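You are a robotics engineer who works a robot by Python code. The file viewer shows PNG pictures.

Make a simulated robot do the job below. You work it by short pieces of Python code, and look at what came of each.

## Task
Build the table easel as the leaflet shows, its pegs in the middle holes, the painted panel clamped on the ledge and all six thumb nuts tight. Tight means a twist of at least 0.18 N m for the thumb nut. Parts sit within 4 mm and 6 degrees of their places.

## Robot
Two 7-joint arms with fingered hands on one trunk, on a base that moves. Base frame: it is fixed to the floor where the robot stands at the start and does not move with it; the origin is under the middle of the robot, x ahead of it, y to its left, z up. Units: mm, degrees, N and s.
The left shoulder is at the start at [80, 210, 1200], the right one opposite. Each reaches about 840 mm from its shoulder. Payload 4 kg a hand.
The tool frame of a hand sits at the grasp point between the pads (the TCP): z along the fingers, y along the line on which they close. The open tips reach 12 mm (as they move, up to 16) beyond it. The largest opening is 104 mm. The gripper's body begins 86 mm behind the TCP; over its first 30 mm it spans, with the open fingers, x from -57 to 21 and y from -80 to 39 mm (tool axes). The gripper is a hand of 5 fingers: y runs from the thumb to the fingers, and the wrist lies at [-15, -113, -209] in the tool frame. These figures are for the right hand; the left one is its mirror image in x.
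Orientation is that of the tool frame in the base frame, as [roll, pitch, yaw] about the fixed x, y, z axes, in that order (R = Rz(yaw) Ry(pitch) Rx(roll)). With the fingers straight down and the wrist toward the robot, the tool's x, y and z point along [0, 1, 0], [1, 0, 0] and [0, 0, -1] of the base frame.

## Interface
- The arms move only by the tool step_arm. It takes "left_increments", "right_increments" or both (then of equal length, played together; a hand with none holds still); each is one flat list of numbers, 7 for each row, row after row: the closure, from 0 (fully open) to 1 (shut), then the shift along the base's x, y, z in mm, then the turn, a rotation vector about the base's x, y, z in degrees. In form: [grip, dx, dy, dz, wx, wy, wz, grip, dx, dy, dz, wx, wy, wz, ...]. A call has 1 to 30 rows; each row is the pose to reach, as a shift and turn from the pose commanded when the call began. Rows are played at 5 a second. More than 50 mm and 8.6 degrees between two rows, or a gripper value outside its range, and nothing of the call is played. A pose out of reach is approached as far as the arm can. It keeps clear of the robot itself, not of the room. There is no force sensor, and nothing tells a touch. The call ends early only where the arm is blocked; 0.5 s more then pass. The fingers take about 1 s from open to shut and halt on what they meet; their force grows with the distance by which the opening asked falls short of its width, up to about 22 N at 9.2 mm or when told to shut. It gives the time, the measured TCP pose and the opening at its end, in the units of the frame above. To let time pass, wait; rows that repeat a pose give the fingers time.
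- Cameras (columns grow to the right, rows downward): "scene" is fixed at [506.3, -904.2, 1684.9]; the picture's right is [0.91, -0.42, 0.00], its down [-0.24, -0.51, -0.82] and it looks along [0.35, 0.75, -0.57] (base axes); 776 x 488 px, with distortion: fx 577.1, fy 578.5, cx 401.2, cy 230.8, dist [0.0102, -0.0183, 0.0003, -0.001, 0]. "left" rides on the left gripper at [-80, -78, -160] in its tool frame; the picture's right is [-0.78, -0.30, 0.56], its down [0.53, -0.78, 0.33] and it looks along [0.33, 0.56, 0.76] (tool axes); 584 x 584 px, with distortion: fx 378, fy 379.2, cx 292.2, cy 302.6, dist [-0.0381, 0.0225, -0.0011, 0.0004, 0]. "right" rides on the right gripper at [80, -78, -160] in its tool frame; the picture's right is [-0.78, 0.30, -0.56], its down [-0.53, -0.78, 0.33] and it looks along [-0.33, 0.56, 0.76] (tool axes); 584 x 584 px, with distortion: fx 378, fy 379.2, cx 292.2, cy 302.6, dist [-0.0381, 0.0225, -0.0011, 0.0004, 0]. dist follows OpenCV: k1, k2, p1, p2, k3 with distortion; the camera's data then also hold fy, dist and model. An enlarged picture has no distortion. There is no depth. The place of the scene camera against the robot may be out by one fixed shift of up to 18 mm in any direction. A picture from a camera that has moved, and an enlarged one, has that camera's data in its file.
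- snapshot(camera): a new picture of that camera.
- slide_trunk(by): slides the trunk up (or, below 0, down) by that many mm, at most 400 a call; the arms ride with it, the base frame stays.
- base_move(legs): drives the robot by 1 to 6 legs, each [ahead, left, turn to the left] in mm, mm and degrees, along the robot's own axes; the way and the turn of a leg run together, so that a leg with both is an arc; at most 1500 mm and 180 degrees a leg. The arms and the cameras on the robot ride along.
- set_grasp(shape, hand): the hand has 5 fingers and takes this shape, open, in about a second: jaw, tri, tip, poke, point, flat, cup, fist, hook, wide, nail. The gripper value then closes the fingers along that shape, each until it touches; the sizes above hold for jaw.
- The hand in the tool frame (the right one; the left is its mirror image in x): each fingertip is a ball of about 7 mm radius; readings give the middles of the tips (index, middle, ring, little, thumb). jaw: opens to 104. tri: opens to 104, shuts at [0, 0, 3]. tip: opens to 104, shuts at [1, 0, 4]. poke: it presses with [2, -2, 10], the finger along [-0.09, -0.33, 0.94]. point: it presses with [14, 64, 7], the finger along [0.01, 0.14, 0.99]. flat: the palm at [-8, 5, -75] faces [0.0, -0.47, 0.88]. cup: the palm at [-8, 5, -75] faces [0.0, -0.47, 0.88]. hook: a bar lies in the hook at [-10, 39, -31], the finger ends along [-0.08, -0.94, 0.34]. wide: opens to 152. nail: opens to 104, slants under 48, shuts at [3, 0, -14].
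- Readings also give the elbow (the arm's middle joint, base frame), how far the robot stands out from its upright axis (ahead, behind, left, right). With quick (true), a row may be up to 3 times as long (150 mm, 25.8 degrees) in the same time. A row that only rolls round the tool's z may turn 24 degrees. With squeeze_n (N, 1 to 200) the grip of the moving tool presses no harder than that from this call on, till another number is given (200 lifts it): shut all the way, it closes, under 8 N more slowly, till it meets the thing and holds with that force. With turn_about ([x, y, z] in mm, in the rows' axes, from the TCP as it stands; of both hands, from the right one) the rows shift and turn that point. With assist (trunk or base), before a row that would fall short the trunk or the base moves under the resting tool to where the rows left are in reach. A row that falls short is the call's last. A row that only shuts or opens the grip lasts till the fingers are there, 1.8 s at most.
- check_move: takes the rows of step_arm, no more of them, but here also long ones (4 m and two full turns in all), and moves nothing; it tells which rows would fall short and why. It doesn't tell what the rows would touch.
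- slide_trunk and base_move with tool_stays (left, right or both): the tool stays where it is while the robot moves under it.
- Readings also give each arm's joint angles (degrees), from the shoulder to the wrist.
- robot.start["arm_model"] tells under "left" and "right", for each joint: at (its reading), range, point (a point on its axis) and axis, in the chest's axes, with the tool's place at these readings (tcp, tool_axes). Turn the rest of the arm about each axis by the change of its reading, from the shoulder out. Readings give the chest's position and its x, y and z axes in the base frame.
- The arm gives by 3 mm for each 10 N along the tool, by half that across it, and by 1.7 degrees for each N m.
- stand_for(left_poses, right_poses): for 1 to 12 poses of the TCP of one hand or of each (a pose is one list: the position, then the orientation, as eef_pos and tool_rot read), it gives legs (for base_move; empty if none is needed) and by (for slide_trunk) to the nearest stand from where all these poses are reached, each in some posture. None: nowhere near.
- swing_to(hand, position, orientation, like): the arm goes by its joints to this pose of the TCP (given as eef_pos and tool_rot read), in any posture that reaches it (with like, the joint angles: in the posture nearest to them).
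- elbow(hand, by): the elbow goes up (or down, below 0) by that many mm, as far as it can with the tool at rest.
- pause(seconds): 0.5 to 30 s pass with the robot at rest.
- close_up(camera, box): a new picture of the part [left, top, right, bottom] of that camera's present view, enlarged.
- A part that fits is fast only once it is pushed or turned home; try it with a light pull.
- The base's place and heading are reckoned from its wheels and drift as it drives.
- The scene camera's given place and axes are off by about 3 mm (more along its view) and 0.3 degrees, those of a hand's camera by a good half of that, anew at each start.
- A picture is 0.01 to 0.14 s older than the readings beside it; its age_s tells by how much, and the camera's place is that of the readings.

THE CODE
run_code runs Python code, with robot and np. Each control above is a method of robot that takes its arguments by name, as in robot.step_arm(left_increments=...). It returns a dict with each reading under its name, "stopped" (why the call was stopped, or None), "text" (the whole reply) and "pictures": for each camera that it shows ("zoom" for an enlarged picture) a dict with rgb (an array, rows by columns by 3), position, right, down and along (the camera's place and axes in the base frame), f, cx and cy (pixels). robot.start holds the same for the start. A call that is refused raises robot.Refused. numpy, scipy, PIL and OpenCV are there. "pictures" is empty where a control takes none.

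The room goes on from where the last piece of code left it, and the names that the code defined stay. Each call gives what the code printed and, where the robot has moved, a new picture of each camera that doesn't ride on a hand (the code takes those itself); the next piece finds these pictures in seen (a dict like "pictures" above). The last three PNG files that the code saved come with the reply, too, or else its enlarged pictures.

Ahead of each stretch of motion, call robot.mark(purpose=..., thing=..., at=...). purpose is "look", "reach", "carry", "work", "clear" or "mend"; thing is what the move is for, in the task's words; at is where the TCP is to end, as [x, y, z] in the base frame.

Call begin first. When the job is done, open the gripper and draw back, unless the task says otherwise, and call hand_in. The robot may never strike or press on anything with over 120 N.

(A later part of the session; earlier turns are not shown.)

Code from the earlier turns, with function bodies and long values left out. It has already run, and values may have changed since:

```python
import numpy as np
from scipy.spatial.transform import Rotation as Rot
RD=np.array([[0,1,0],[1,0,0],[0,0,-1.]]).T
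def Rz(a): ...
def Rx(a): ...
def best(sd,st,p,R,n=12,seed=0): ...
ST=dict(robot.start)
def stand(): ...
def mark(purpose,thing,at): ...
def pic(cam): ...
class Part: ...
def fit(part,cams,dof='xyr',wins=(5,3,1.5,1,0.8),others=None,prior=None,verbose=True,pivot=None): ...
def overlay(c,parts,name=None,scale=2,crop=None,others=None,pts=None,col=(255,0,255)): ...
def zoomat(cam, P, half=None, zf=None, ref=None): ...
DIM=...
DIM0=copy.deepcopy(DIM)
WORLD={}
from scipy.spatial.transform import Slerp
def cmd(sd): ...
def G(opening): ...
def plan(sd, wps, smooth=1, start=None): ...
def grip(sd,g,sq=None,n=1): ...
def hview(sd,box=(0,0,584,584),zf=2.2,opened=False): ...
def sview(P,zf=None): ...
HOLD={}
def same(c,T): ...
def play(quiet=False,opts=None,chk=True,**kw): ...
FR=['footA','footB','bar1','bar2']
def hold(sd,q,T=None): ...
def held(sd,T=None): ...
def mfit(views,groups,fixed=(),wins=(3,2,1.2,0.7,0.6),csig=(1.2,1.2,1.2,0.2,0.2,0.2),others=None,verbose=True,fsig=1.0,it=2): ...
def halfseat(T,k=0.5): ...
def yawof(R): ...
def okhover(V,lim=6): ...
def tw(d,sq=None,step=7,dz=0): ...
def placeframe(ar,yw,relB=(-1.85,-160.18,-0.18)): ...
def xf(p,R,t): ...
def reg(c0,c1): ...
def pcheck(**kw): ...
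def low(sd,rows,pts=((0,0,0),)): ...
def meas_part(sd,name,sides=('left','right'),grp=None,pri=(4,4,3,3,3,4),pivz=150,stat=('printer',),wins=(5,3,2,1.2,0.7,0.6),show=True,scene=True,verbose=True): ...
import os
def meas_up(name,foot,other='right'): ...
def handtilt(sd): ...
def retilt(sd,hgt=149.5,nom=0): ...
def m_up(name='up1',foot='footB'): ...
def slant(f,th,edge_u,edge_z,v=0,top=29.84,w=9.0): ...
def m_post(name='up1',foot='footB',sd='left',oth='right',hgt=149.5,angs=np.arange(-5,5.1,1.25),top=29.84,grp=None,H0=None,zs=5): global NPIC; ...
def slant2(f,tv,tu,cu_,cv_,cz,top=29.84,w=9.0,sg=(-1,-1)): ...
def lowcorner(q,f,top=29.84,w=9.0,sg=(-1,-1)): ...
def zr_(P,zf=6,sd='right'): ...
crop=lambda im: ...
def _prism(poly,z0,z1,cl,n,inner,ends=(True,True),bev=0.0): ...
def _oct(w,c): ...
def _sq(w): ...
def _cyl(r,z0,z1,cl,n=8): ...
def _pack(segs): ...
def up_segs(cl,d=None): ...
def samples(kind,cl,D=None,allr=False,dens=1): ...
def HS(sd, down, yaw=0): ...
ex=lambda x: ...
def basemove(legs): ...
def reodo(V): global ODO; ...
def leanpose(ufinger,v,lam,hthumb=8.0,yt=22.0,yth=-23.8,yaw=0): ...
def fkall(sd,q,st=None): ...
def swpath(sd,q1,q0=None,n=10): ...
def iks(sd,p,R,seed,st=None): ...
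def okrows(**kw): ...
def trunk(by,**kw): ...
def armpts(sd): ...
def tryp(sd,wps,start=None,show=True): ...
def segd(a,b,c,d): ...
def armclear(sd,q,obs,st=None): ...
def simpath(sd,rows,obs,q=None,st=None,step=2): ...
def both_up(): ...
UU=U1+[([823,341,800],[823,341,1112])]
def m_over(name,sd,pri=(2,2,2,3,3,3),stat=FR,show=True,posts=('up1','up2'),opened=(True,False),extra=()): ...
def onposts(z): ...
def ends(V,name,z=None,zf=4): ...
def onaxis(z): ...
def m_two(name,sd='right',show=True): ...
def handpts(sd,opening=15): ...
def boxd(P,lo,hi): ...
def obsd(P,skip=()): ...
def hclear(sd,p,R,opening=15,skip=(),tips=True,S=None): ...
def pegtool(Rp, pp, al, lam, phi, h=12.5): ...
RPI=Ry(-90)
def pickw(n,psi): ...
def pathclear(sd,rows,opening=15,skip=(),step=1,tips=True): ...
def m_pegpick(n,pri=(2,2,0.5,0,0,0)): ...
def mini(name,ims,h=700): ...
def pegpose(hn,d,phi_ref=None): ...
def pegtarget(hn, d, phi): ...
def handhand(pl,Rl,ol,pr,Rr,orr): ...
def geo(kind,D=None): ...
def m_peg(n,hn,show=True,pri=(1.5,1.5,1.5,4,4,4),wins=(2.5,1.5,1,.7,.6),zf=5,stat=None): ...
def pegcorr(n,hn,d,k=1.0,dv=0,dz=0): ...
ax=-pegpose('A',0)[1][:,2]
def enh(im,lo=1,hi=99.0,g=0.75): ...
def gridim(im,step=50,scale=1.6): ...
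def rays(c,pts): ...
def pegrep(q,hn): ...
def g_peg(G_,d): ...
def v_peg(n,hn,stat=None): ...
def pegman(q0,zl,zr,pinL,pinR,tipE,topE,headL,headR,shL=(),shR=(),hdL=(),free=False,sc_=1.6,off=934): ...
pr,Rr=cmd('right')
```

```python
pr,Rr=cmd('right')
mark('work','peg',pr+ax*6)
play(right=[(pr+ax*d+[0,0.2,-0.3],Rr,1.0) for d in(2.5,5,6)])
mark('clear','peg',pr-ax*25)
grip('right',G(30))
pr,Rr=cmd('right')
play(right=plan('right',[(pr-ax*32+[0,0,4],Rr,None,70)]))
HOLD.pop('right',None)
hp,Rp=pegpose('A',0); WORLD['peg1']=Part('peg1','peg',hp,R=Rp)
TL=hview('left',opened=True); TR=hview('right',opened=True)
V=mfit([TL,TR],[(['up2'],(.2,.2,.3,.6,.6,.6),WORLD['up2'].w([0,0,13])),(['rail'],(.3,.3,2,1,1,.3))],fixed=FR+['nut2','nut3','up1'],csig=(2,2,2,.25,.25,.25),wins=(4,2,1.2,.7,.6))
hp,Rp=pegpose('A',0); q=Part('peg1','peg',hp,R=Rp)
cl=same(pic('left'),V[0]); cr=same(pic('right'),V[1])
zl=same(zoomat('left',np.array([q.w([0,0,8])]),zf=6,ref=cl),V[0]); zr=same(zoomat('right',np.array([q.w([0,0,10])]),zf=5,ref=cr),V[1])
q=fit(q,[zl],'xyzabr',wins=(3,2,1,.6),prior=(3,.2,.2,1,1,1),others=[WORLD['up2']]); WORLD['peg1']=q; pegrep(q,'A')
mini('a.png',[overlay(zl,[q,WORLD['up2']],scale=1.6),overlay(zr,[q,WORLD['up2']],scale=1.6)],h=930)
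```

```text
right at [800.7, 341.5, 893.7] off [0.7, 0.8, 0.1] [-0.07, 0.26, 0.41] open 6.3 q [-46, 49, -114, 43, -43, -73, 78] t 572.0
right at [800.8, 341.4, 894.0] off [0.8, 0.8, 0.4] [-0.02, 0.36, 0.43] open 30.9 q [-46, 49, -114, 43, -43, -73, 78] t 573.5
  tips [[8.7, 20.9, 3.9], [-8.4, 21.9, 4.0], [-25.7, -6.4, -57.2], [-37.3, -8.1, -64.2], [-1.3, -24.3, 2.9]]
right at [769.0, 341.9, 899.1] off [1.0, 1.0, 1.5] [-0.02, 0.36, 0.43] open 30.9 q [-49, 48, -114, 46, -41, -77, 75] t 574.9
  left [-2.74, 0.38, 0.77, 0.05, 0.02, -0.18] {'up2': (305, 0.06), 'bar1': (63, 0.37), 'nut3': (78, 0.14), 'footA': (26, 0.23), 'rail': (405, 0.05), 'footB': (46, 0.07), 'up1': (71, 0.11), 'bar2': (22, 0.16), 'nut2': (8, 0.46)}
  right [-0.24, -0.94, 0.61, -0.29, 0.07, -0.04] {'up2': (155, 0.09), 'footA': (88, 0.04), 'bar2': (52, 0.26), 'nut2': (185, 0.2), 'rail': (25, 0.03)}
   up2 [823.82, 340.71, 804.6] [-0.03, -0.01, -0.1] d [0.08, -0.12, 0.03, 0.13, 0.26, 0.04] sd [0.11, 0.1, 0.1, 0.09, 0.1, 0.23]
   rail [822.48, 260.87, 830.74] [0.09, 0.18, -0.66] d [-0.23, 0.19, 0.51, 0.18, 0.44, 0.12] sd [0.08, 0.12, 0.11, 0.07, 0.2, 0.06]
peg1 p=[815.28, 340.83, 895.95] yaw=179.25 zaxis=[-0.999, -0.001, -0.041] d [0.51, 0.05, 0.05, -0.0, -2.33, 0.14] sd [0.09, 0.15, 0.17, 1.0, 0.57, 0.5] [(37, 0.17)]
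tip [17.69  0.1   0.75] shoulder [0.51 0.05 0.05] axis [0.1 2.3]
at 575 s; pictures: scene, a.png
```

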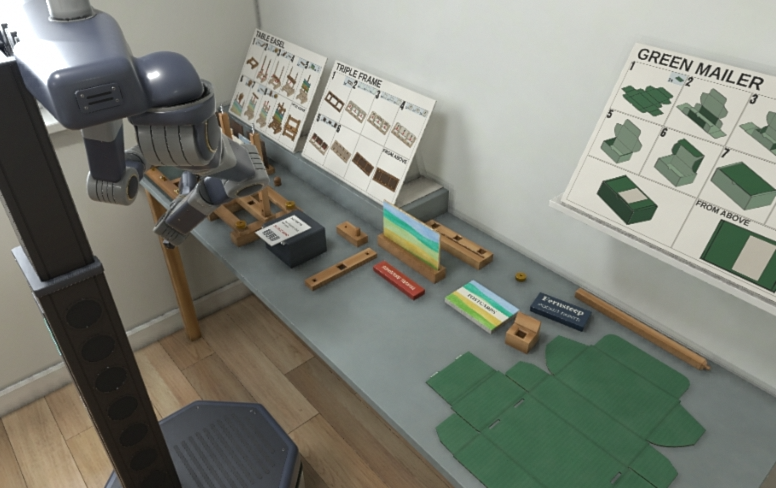

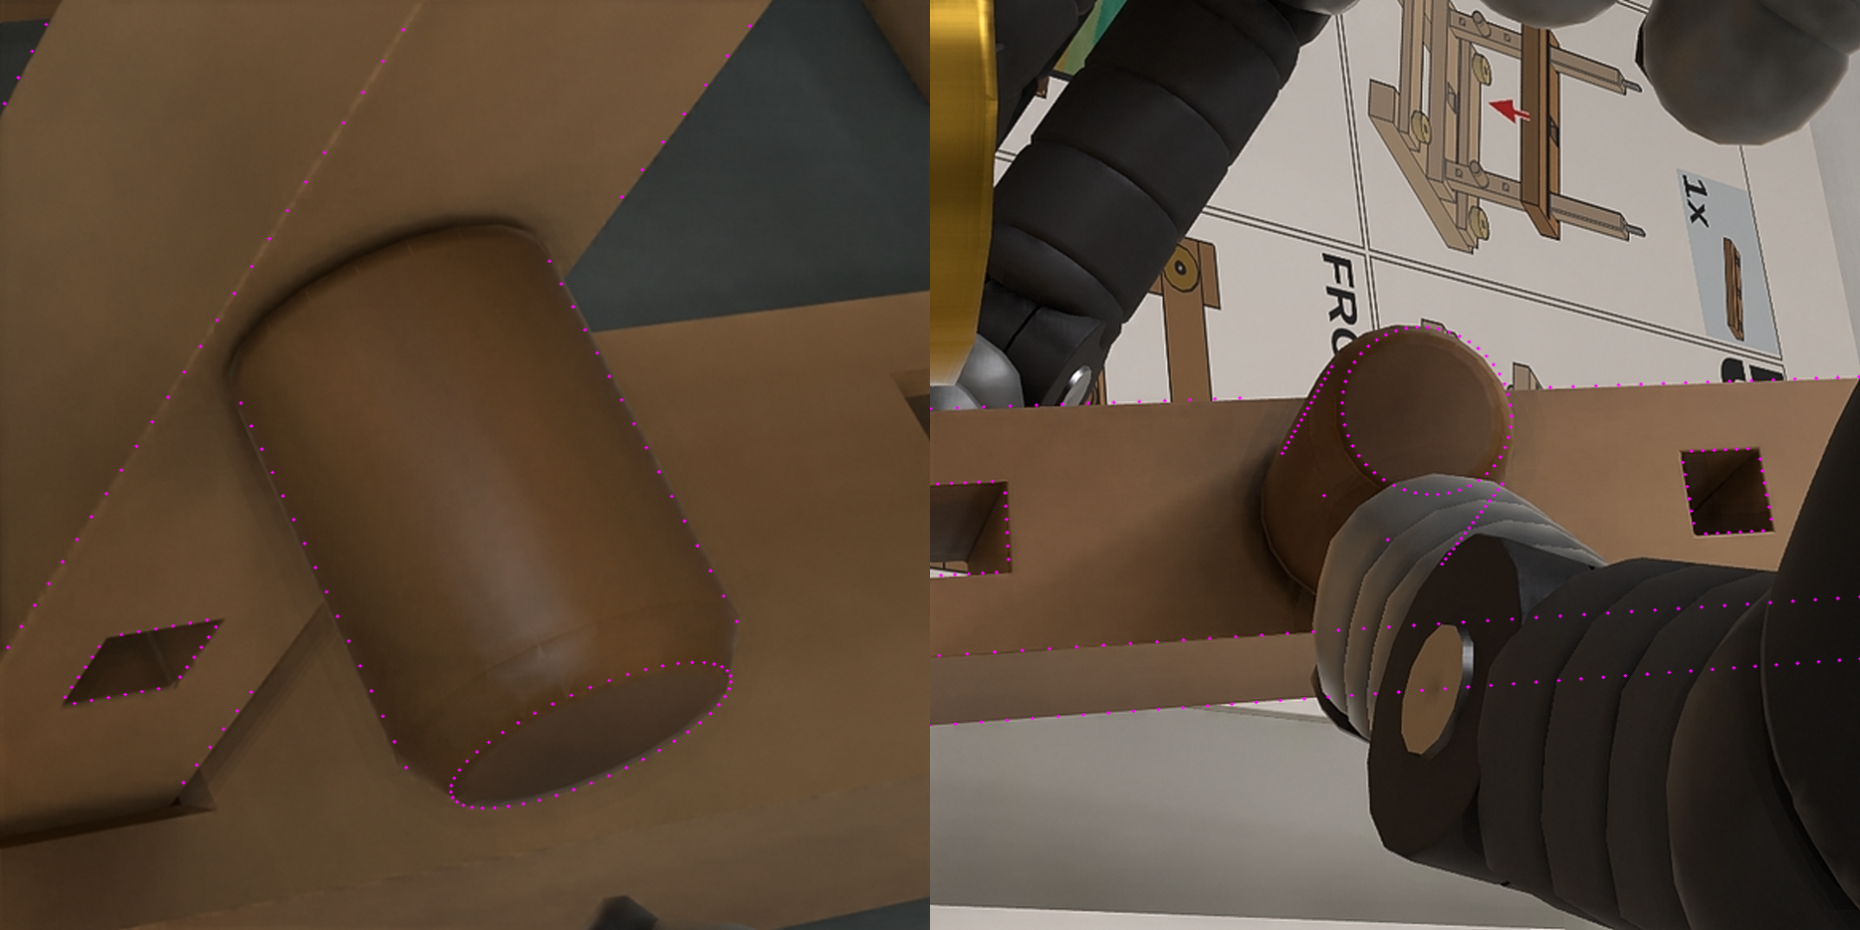

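```python
for D_ in(DIM,DIM0): D_['peg'].update(T=17.7,H=20.8,c=1.25,c0=0.6)
WORLD['peg1']=Part('peg1','peg',pegpose('A',0)[0],R=WORLD['peg1'].R)
AL,LAM=14,-5
for psi in(-45,-30,-15,0,15):
    p,R=pegtool(np.eye(3),WORLD['peg2'].p,AL,LAM,psi,12.5); b=best('right',stand(),p,R,n=3)
    print(psi,hclear('right',p,R,opening=28,tips=False,skip=('peg2',)),round(float(b[0][0])) if b else None,end=' | ')
print()
for phi in(55,65,75,85,95):
    p,R=pegtool(RPI,pegpose('B',0)[0],AL,LAM,phi,12.5); S=handpts('right',8); P=S[:,:3]@R.T+p; o=obsd(P,('up1','peg2'))
    print(phi,sorted([(round(float((v-S[:,3]).min())),k) for k,v in o.items()])[:3],(p+R@[80,-78,-160]).round(),(p+R@[-15,-113,-209]).round())
pr,Rr=cmd('right')
pk,Rk=pegtool(np.eye(3),WORLD['peg2'].p,AL,LAM,-15,12.5)
sl=Slerp([0,1],Rot.from_matrix([Rr,Rk]))
wO=[([748,300,920],sl(0.03).as_matrix(),G(28),150,40),([752,150,960],sl(0.2).as_matrix(),None,200,40),([800,60,975],sl(0.45).as_matrix(),None,200,40),([915,0,945],sl(0.85).as_matrix(),None,200,40),(pk+[-2,0,42],Rk,None,150,40),(pk+[0,0,30],Rk,None,80,40)]
rowsO=tryp('right',wO); print(pathclear('right',rowsO,28)); q=simpath('right',rowsO,UU,step=3)
pi_,Ri_=pegtool(RPI,pegpose('B',28)[0],AL,LAM,75,12.5); sl2=Slerp([0,1],Rot.from_matrix([Rk,Ri_]))
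wC=[(pk,Rk,1,60),(pk+[0,0,36],Rk,1,60),([915,5,945],sl2(0.2).as_matrix(),1,200,40),([810,55,975],sl2(0.6).as_matrix(),1,200,40),([765,130,945],sl2(0.92).as_matrix(),1,200,40),(pi_+[-4,0,3],Ri_,1,150,40),(pi_+[29,0,0],Ri_,1,40,40)]
tryp('right',wO+wC); rowsC=plan('right',wC,start=rowsO[-1]); print(pathclear('right',rowsC,10,('peg2',))); simpath('right',rowsC,UU,q=q,step=3)
```

```text
-45 (19.2, 'panel') 27 | -30 (15.6, 'panel') 27 | -15 (12.7, 'panel') 28 | 0 (14.3, 'panel') 33 | 15 (-0.1, 'panel') 43 | 
55 [(12, 'label'), (15, 'table'), (18, 'printer')] [629. 129. 811.] [607.  38. 873.]
65 [(12, 'label'), (18, 'table'), (19, 'printer')] [629. 116. 821.] [607.  36. 898.]
75 [(17, 'label'), (23, 'printer'), (25, 'table')] [629. 104. 833.] [607.  39. 923.]
85 [(24, 'label'), (28, 'printer'), (32, 'rail')] [629.  94. 848.] [607.  46. 947.]
95 [(30, 'nut1'), (30, 'rail'), (32, 'label')] [629.  87. 863.] [607.  57. 970.]
20 every row is in reach
[(24.0, 'peg1'), (37.4, 'peg1'), (57.7, 'peg1'), (59.5, 'up1'), (48.0, 'up1'), (41.5, 'up1'), (41.0, 'up1'), (46.2, 'up1'), (58.5, 'up1'), (70.2, 'label'), (66.9, 'label'), (66.7, 'label'), (64.2, 'printer'), (60.4, 'printer'), (56.9, 'printer'), (51.0, 'printer'), (42.8, 'printer'), (31.7, 'panel'), (14.2, 'panel'), (12.7, 'panel')]
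0 [762.0, 329.0, 904.0] q [-47, 48, -114, 50, -41, -79, 74] e 0.0 elb [691.0, -19.0, 1107.0] clear 120
3 [750.0, 234.0, 938.0] q [-27, 47, -122, 77, -44, -94, 70] e 0.0 elb [731.0, -85.0, 1105.0] clear 137
6 [762.0, 131.0, 963.0] q [-7, 48, -133, 98, -46, -105, 77] e 0.0 elb [753.0, -162.0, 1111.0] clear 124
9 [803.0, 60.0, 974.0] q [12, 52, -134, 111, -39, -103, 89] e 0.0 elb [756.0, -241.0, 1126.0] clear 134
12 [861.0, 28.0, 959.0] q [25, 53, -124, 111, -24, -90, 97] e 0.0 elb [737.0, -295.0, 1131.0] clear 153
15 [919.0, -1.0, 939.0] q [33, 54, -111, 105, -5, -77, 99] e 0.0 elb [716.0, -324.0, 1129.0] clear 196
18 [968.0, -19.0, 876.0] q [33, 51, -104, 87, 6, -63, 100] e 0.0 elb [709.0, -318.0, 1115.0] clear 225
19 [970.0, -19.0, 868.0] q [32, 50, -104, 86, 6, -62, 100] e 0.0 elb [708.0, -316.0, 1113.0] clear 225
46 every row is in reach
[(20.2, 'panel'), (16.3, 'pegblock'), (7.6, 'pegblock'), (15.6, 'pegblock'), (20.2, 'panel'), (23.1, 'panel'), (45.2, 'panel'), (49.3, 'printer'), (56.8, 'printer'), (60.5, 'printer'), (64.5, 'printer'), (69.0, 'printer'), (73.7, 'printer'), (75.7, 'label'), (76.9, 'label'), (69.2, 'up1'), (60.3, 'up1'), (54.5, 'up1'), (49.0, 'up1'), (44.3, 'up1'), (35.8, 'label'), (29.1, 'label'), (26.2, 'label'), (22.2, 'label'), (15.1, 'up1'), (7.2, 'up1'), (3.3, 'up1')]
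0 [970.0, -19.0, 862.0] q [32, 50, -104, 85, 5, -61, 101] e 0.0 elb [707.0, -315.0, 1111.0] clear 225
3 [970.0, -19.0, 849.0] q [32, 49, -105, 83, 4, -60, 101] e 0.0 elb [705.0, -312.0, 1107.0] clear 225
6 [953.0, -12.0, 896.0] q [33, 52, -107, 93, 1, -68, 99] e 0.0 elb [712.0, -320.0, 1120.0] clear 212
9 [899.0, 13.0, 950.0] q [28, 55, -117, 107, -14, -83, 96] e 0.0 elb [734.0, -310.0, 1138.0] clear 174
12 [847.0, 37.0, 964.0] q [19, 56, -130, 111, -29, -95, 90] e 0.0 elb [757.0, -272.0, 1143.0] clear 139
15 [802.0, 68.0, 970.0] q [6, 55, -138, 108, -39, -103, 80] e 0.0 elb [773.0, -217.0, 1143.0] clear 128
18 [774.0, 115.0, 951.0] q [-7, 55, -142, 99, -43, -102, 69] e 0.0 elb [775.0, -157.0, 1141.0] clear 124
21 [765.0, 174.0, 906.0] q [-19, 51, -140, 82, -43, -94, 64] e 0.0 elb [756.0, -107.0, 1126.0] clear 116
24 [785.0, 182.0, 897.0] q [-19, 52, -140, 78, -43, -90, 66] e 0.0 elb [759.0, -106.0, 1131.0] clear 95
26 [797.0, 182.0, 896.0] q [-18, 53, -141, 78, -43, -89, 68] e 0.0 elb [762.0, -109.0, 1134.0] clear 83
at 575 s; pictures: scene
```

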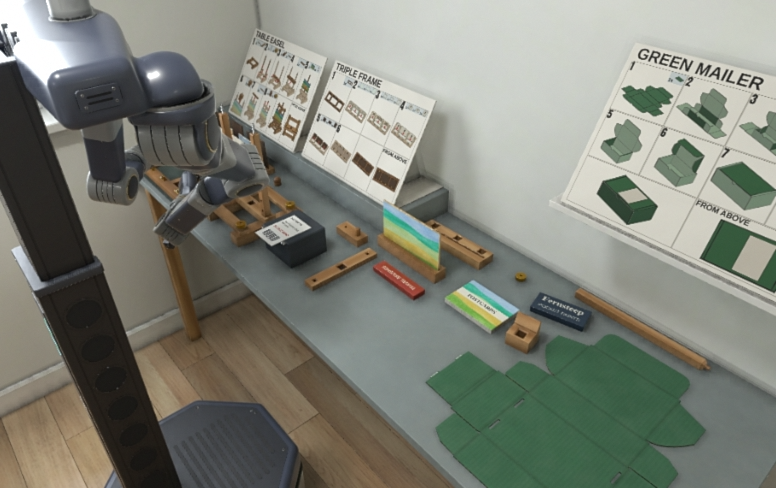

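```python
AL,LAM=12,-5
pk,Rk=pegtool(np.eye(3),WORLD['peg2'].p,AL,LAM,-32,12.5)
sl=Slerp([0,1],Rot.from_matrix([Rr,Rk]))
wO=[([748,300,920],sl(0.03).as_matrix(),G(28),150,40),([752,150,960],sl(0.2).as_matrix(),None,200,40),([800,60,975],sl(0.45).as_matrix(),None,200,40),([915,2,945],sl(0.85).as_matrix(),None,200,40),(pk+[-5,0,46],Rk,None,150,40),(pk+[0,0,24],Rk,None,80,40)]
rowsO=tryp('right',wO); print(min(pathclear('right',rowsO[:-2],28)),pathclear('right',rowsO[-3:],28))
pl,Rl=cmd('left')
mark('clear','lower rail',[790,420,905])
play(True,left=[(pl+[0,0,1.5],Rl,1.0)]); grip('left',G(46)); pl,Rl=cmd('left')
wL=[(None,None,None,100,40,0.3),(pl-Rl[:,2]*35,Rl,None,90),([792,420,905],Rz(-10)@Rx(-66)@RD,G(40),90,25)]
rowsL=tryp('left',wL)
mark('reach','second peg',pk)
play(left=rowsL,right=rowsO)
VR=m_pegpick('peg2')
```

```text
21 every row is in reach
(24.1, 'peg1') [(24.8, 'panel'), (17.3, 'peg2'), (10.1, 'peg2')]
left at [824.3, 351.9, 846.3] off [-0.7, 0.7, 0.4] [-0.01, -0.62, -0.05] open 48.0 q [88, 14, -42, 68, 70, -89, -39] t 576.9
  tips [[-9.4, 28.9, 4.1], [8.6, 31.9, 2.9], [25.2, -5.8, -56.6], [36.3, -8.3, -62.9], [-0.7, -30.4, 3.3]]
9 every row is in reach
left at [791.6, 420.5, 905.3] off [-0.4, 0.5, 0.3] [0.2, -0.54, -0.07] open 41.2 q [82, 34, -39, 46, 85, -107, -40] t 581.4
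right at [969.9, -19.6, 861.6] off [0.3, -0.3, -0.2] [-0.29, -0.28, -0.15] open 29.3 q [21, 31, -78, 81, -12, -78, 96] t 581.4
  right [1.69, -1.06, 0.55, 0.05, -0.14, 0.03] {'panel': (151, 0.09), 'peg2': (90, 0.14), 'pegblock': (194, 0.07), 'holder': (49, 0.13), 'printer': (8, 0.51), 'top': (100, 0.08)}
   peg2 [968.64, -17.76, 821.51] [0.0, 0.0, 0.0] d [-0.35, 0.21, -0.09, 0.0, 0.0, 0.0] sd [0.18, 0.25, 0.48, 0.0, 0.0, 0.0]
tcp [967.6 -18.4 862.3] cmd [969.6 -19.3 861.8] tips in peg [[22.5, -4.4, 40.9], [13.6, -19.0, 37.2], [-19.1, 11.7, 35.4]]
at 581 s; pictures: scene, a.png
```

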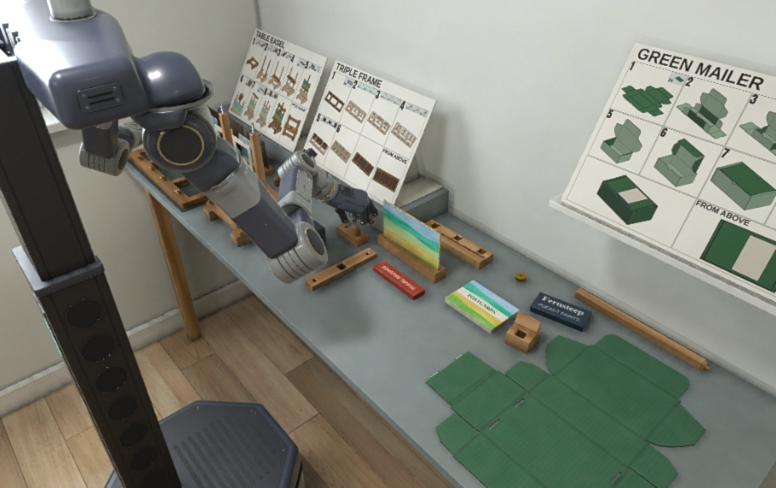

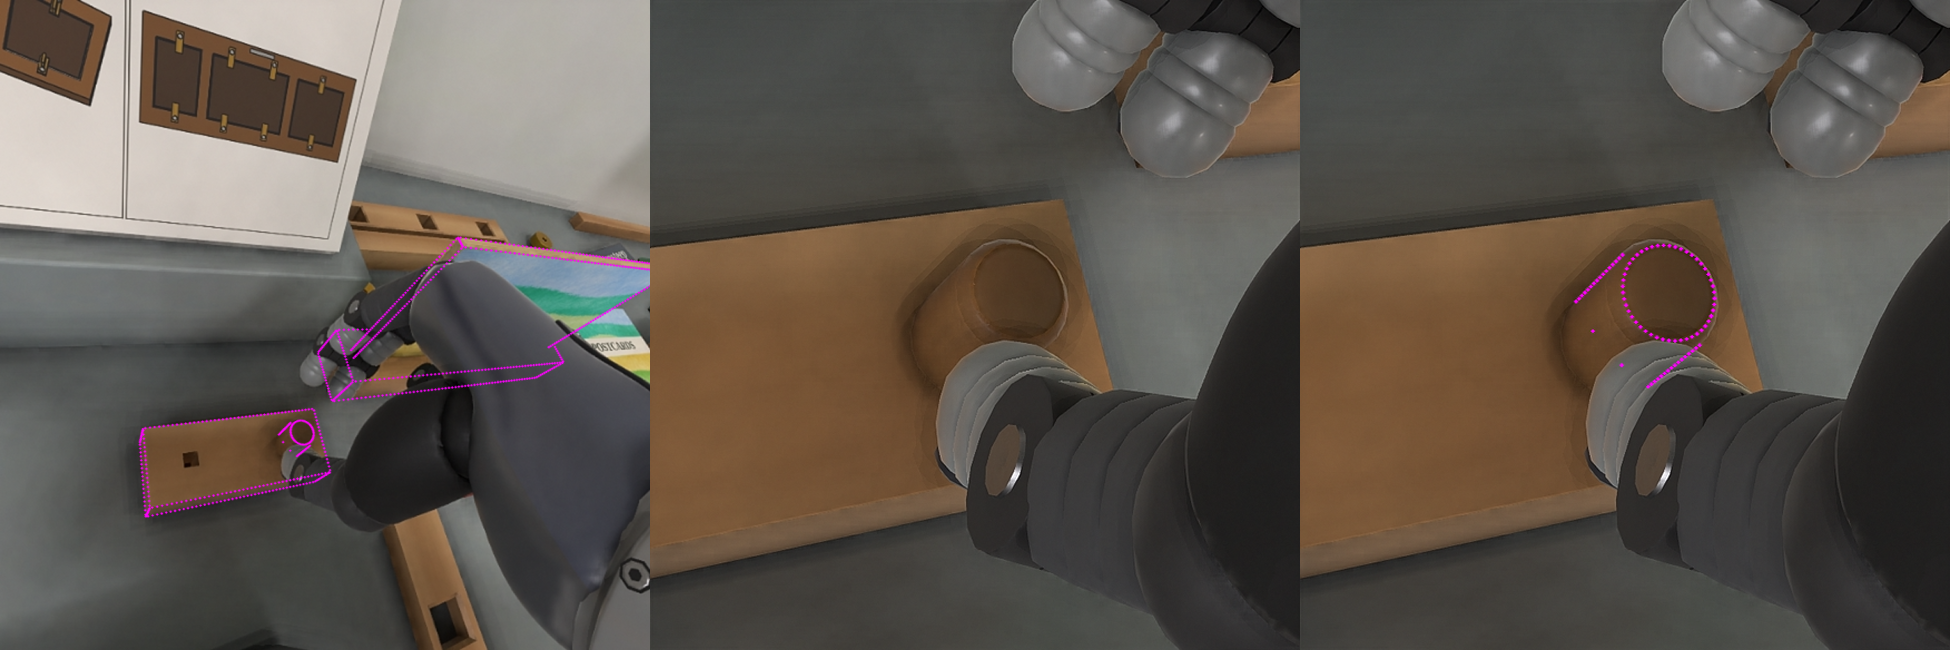

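```python
halfseat(VR[0],0.85)
pk,Rk=pegtool(np.eye(3),WORLD['peg2'].p,AL,LAM,-32,11.8)
mark('reach','second peg',pk)
play(right=plan('right',[(pk+[0,0,6],Rk,None,60),(pk,Rk,None,30)]))
grip('right',1.0,10)
VR=m_pegpick('peg2',(1.5,1.5,0.3,2,2,0)); hold('right',WORLD['peg2'],VR[0])
pr,Rr=cmd('right')
mark('carry','second peg',pr+[0,0,30])
play(right=plan('right',[(pr+[0,0,30],Rr,None,50)])); print(ST['right_fingertips'])
TR=hview('right'); q=held('right',TR); c=pic('right'); z=zoomat('right',np.array([q.w([0,0,10])]),zf=6,ref=c)
q=fit(q,[z],'xyab',wins=(1.5,1,.6),prior=(1,1,1,4,4,1),pivot=(0,0,12),others=[]); hold('right',q,TR)
s_=sview(np.array([q.w([0,0,-5])]),zf=6)
mini('b.png',[overlay(z,[q],scale=1),overlay(s_,[q],scale=1)],h=700)
```

```text
right at [970.5, -19.4, 836.7] off [1.2, -0.3, -0.3] [0.1, 0.17, -0.02] open 29.3 q [20, 30, -78, 77, -13, -74, 98] t 582.6
right at [970.6, -19.5, 836.9] off [1.4, -0.5, -0.1] [0.1, 0.17, -0.02] open 8.2 q [20, 30, -78, 77, -13, -74, 98] t 584.1
  tips [[8.6, 5.3, 4.7], [-9.8, 10.7, 3.6], [-24.9, -6.9, -56.9], [-35.8, -8.7, -63.4], [0.5, -13.4, 2.1]]
  right [1.8, -1.46, 1.75, 0.26, -0.41, -0.01] {'panel': (135, 0.21), 'pegblock': (171, 0.12), 'peg2': (39, 0.23), 'holder': (27, 0.18), 'top': (73, 0.08)}
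   peg2 [968.22, -16.81, 821.46] [-0.53, -1.13, 0.01] d [-0.42, 0.95, -0.04, -0.53, -1.13, 0.0] sd [0.47, 0.67, 0.3, 1.59, 1.27, 0.0]
tcp [969.2 -18.3 836.4] cmd [969.2 -19.1 837. ] tips in peg [[10.9, 3.2, 12.3], [5.6, -15.1, 10.0], [-9.4, 6.3, 12.2]]
  in hand [-2.23, -2.8, 14.58] [172.1, -8.9, 57.9] tcp [969.2, -18.3, 836.4] cmd off [-0.0, 0.7, -0.7]
right at [971.5, -20.7, 866.3] off [2.3, -1.7, -0.7] [0.1, 0.17, -0.02] open 6.9 q [21, 32, -78, 82, -11, -78, 95] t 585.4
[[8.0, 4.9, 4.2], [-9.8, 10.7, 3.6], [-24.5, -5.0, -65.3], [-37.0, -6.7, -70.1], [0.1, -12.9, 3.9]]
peg2 p=[970.23, -19.08, 852.95] yaw=-0.01 zaxis=[-2.7, 1.2] d [0.29, 0.23, 0.0, -0.85, -1.02, 0.0] sd [0.07, 0.11, 0.28, 0.2] [(37, 0.15)]
  in hand [-1.92, -2.4, 14.67] [171.3, -7.9, 57.7] tcp [970.5, -20.7, 867.9] cmd off [1.3, -1.6, 0.8]
at 585 s; pictures: scene, a.png, b.png
```

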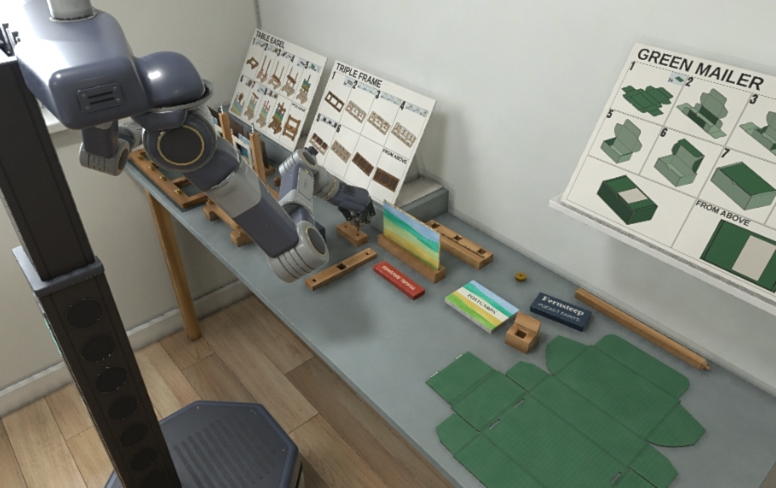

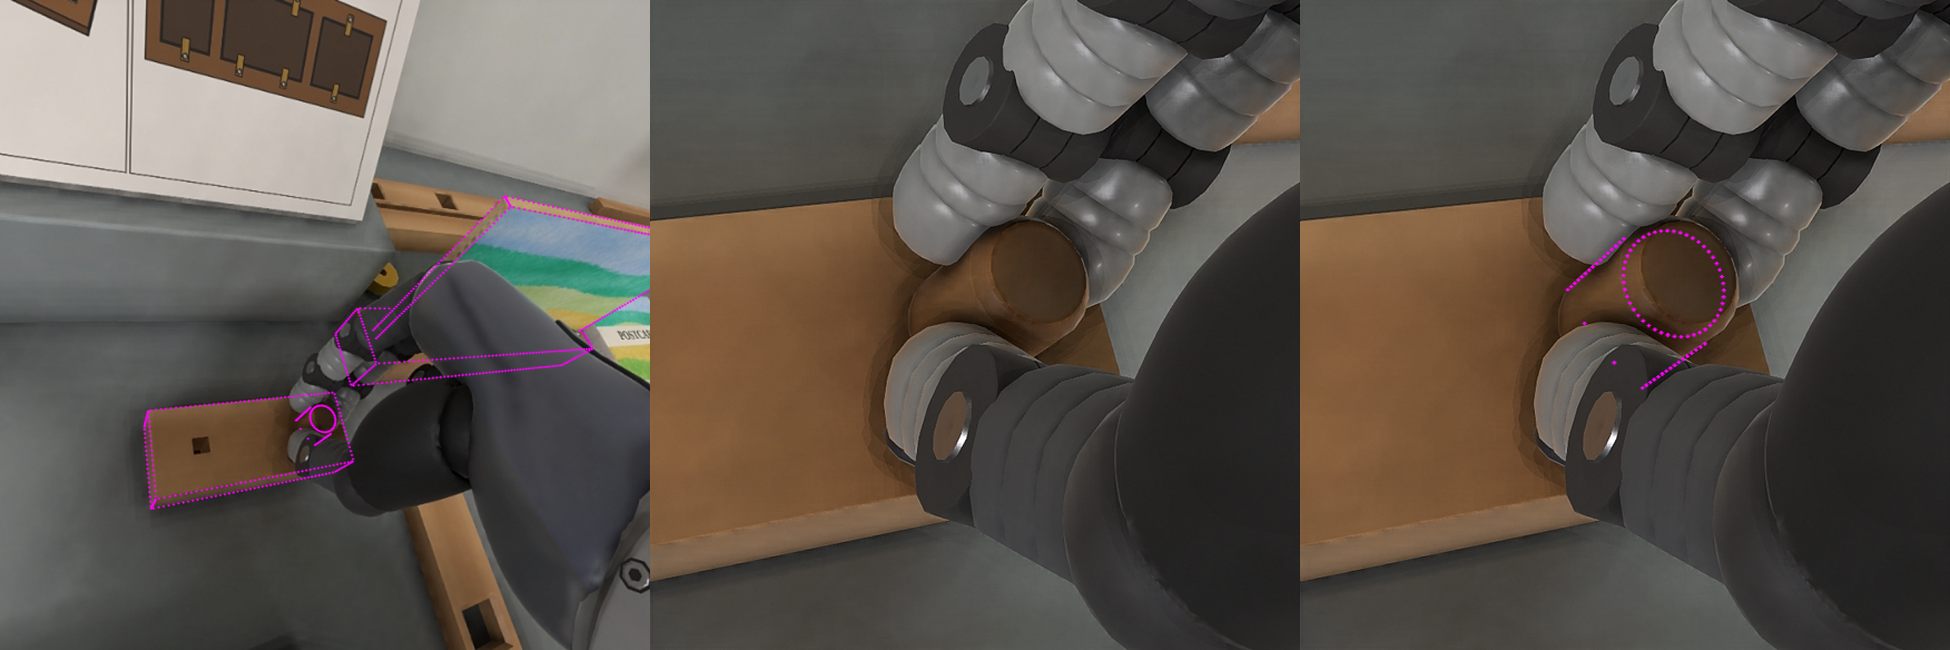

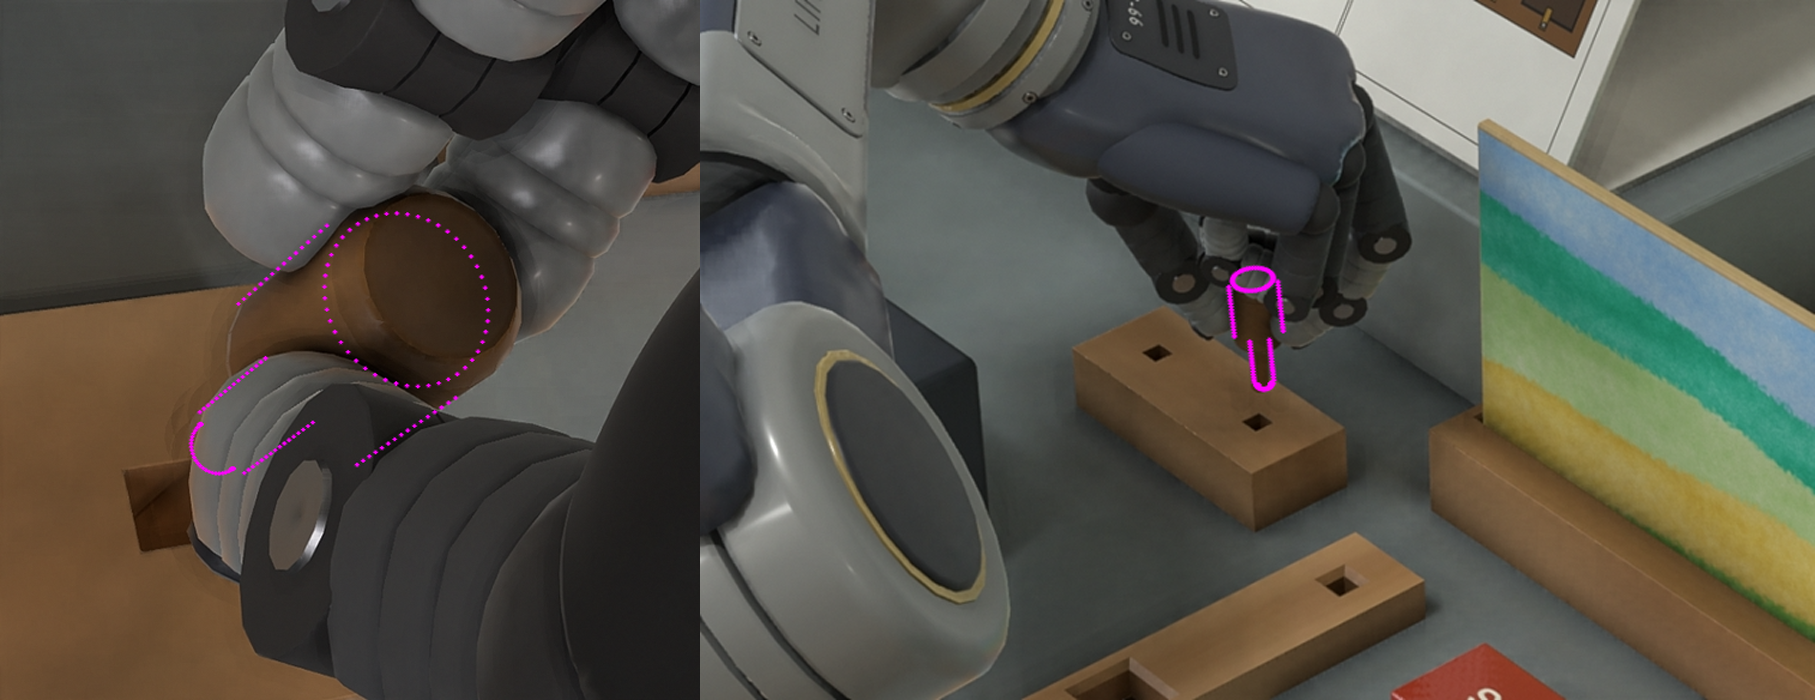

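```python
q=WORLD['peg2']; q.p=q.w([0,0,2.0]); q=fit(q,[z],'xyzab',wins=(.8,.6),prior=(1,1,1,4,4,1),pivot=(0,0,12),others=[]); hold('right',q,TR)
pk,Rk=cmd('right')
pi_,Ri_=pegtarget('B',27,80); sl2=Slerp([0,1],Rot.from_matrix([Rk,Ri_]))
wC=[([955,-12,900],sl2(0.03).as_matrix(),1,150,40),([910,8,950],sl2(0.2).as_matrix(),1,200,40),([810,55,975],sl2(0.6).as_matrix(),1,200,40),([765,130,947],sl2(0.92).as_matrix(),1,200,40),(pi_+[-5,-3,6],Ri_,1,150,40),(pi_,Ri_,1,40,40)]
rowsC=tryp('right',wC); tryp('right',wC+[(pi_+[29,0,0],Ri_,1,40)]); pc_=pathclear('right',rowsC,10,('peg2',)); print(min(pc_),pc_[-1]); simpath('right',rowsC,UU,step=4)
print(np.array(low('right',rowsC,pts=((0,0,-18),)))[0][-8:].tolist())
```

```text
peg2 p=[970.29, -18.86, 855.41] yaw=-0.05 zaxis=[-3.1, 0.4] d [0.07, 0.03, 0.46, 0.72, -0.36, 0.0] sd [0.24, 0.42, 0.76, 0.36, 0.23] [(37, 0.12)]
  in hand [-1.2, -2.27, 12.31] [172.0, -7.5, 57.7] tcp [970.5, -20.7, 867.9] cmd off [1.3, -1.6, 0.8]
21 every row is in reach
24 every row is in reach
(27.3, 'up1') (27.3, 'up1')
0 [964.0, -16.0, 880.0] q [20, 32, -78, 84, -11, -80, 95] e 0.0 elb [661.0, -247.0, 1045.0] clear 174
4 [906.0, 10.0, 950.0] q [22, 33, -95, 100, -27, -93, 84] e 0.0 elb [669.0, -254.0, 1051.0] clear 155
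8 [847.0, 37.0, 966.0] q [19, 37, -116, 104, -41, -100, 76] e 0.0 elb [694.0, -253.0, 1067.0] clear 130
12 [798.0, 75.0, 968.0] q [9, 41, -129, 102, -50, -103, 64] e 0.0 elb [724.0, -221.0, 1084.0] clear 119
16 [767.0, 130.0, 946.0] q [-4, 45, -135, 94, -51, -97, 51] e 0.0 elb [743.0, -175.0, 1097.0] clear 123
20 [773.0, 183.0, 897.0] q [-14, 43, -130, 78, -51, -87, 51] e 0.0 elb [732.0, -138.0, 1089.0] clear 108
[[817, 78, 952], [810, 93, 949], [803, 108, 946], [796, 125, 941], [796, 146, 926], [798, 169, 908], [801, 180, 898], [803, 181, 895]]
at 585 s; pictures: scene
```

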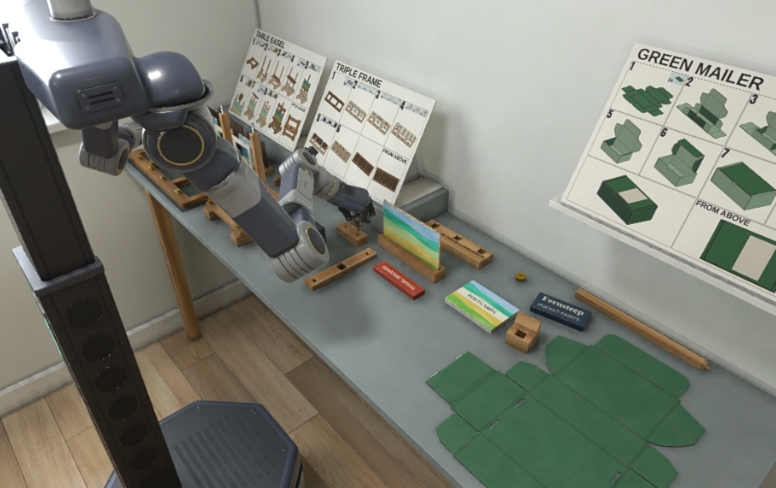

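```python
mark('carry','second peg',pi_)
play(right=rowsC); print(ST['right_fingertips'],armpts('right'))
V,zl,zr=v_peg('peg2','B',stat=FR+['rail','nut1','nut2','nut4','up2','printer'])
cl=same(pic('left'),V[0]); cr=same(pic('right'),V[1]); ps=[WORLD[n] for n in FR+['rail','up1','up2','peg1','peg2','printer']]
mini('c.png',[overlay(cl,ps,scale=1.6),overlay(cr,ps,scale=1.6)],h=930)
```

```text
right at [775.1, 181.8, 895.7] off [2.0, -1.1, -0.9] [-0.03, 0.34, 0.04] open 6.1 q [-7, 38, -128, 78, -58, -82, 47] t 590.0
[[9.0, 5.9, 4.5], [-7.5, 9.8, 4.6], [-26.4, -5.2, -66.2], [-36.7, -5.3, -69.7], [0.2, -11.8, 2.2]] (array([ 718.41, -166.32, 1073.4 ]), array([575.01,  56.48, 926.51]))
tip [-8.96 -2.57 -1.25] shoulder [-26.66  -2.39  -1.26] axis [-0.6  0. ]
tcp off [ 0.9 -3.1 -0.5] post ([-0.01, -0.1, 4.5], [0.08, 0.19, 0.17])
at 590 s; pictures: scene, b.png, a.png, c.png
```

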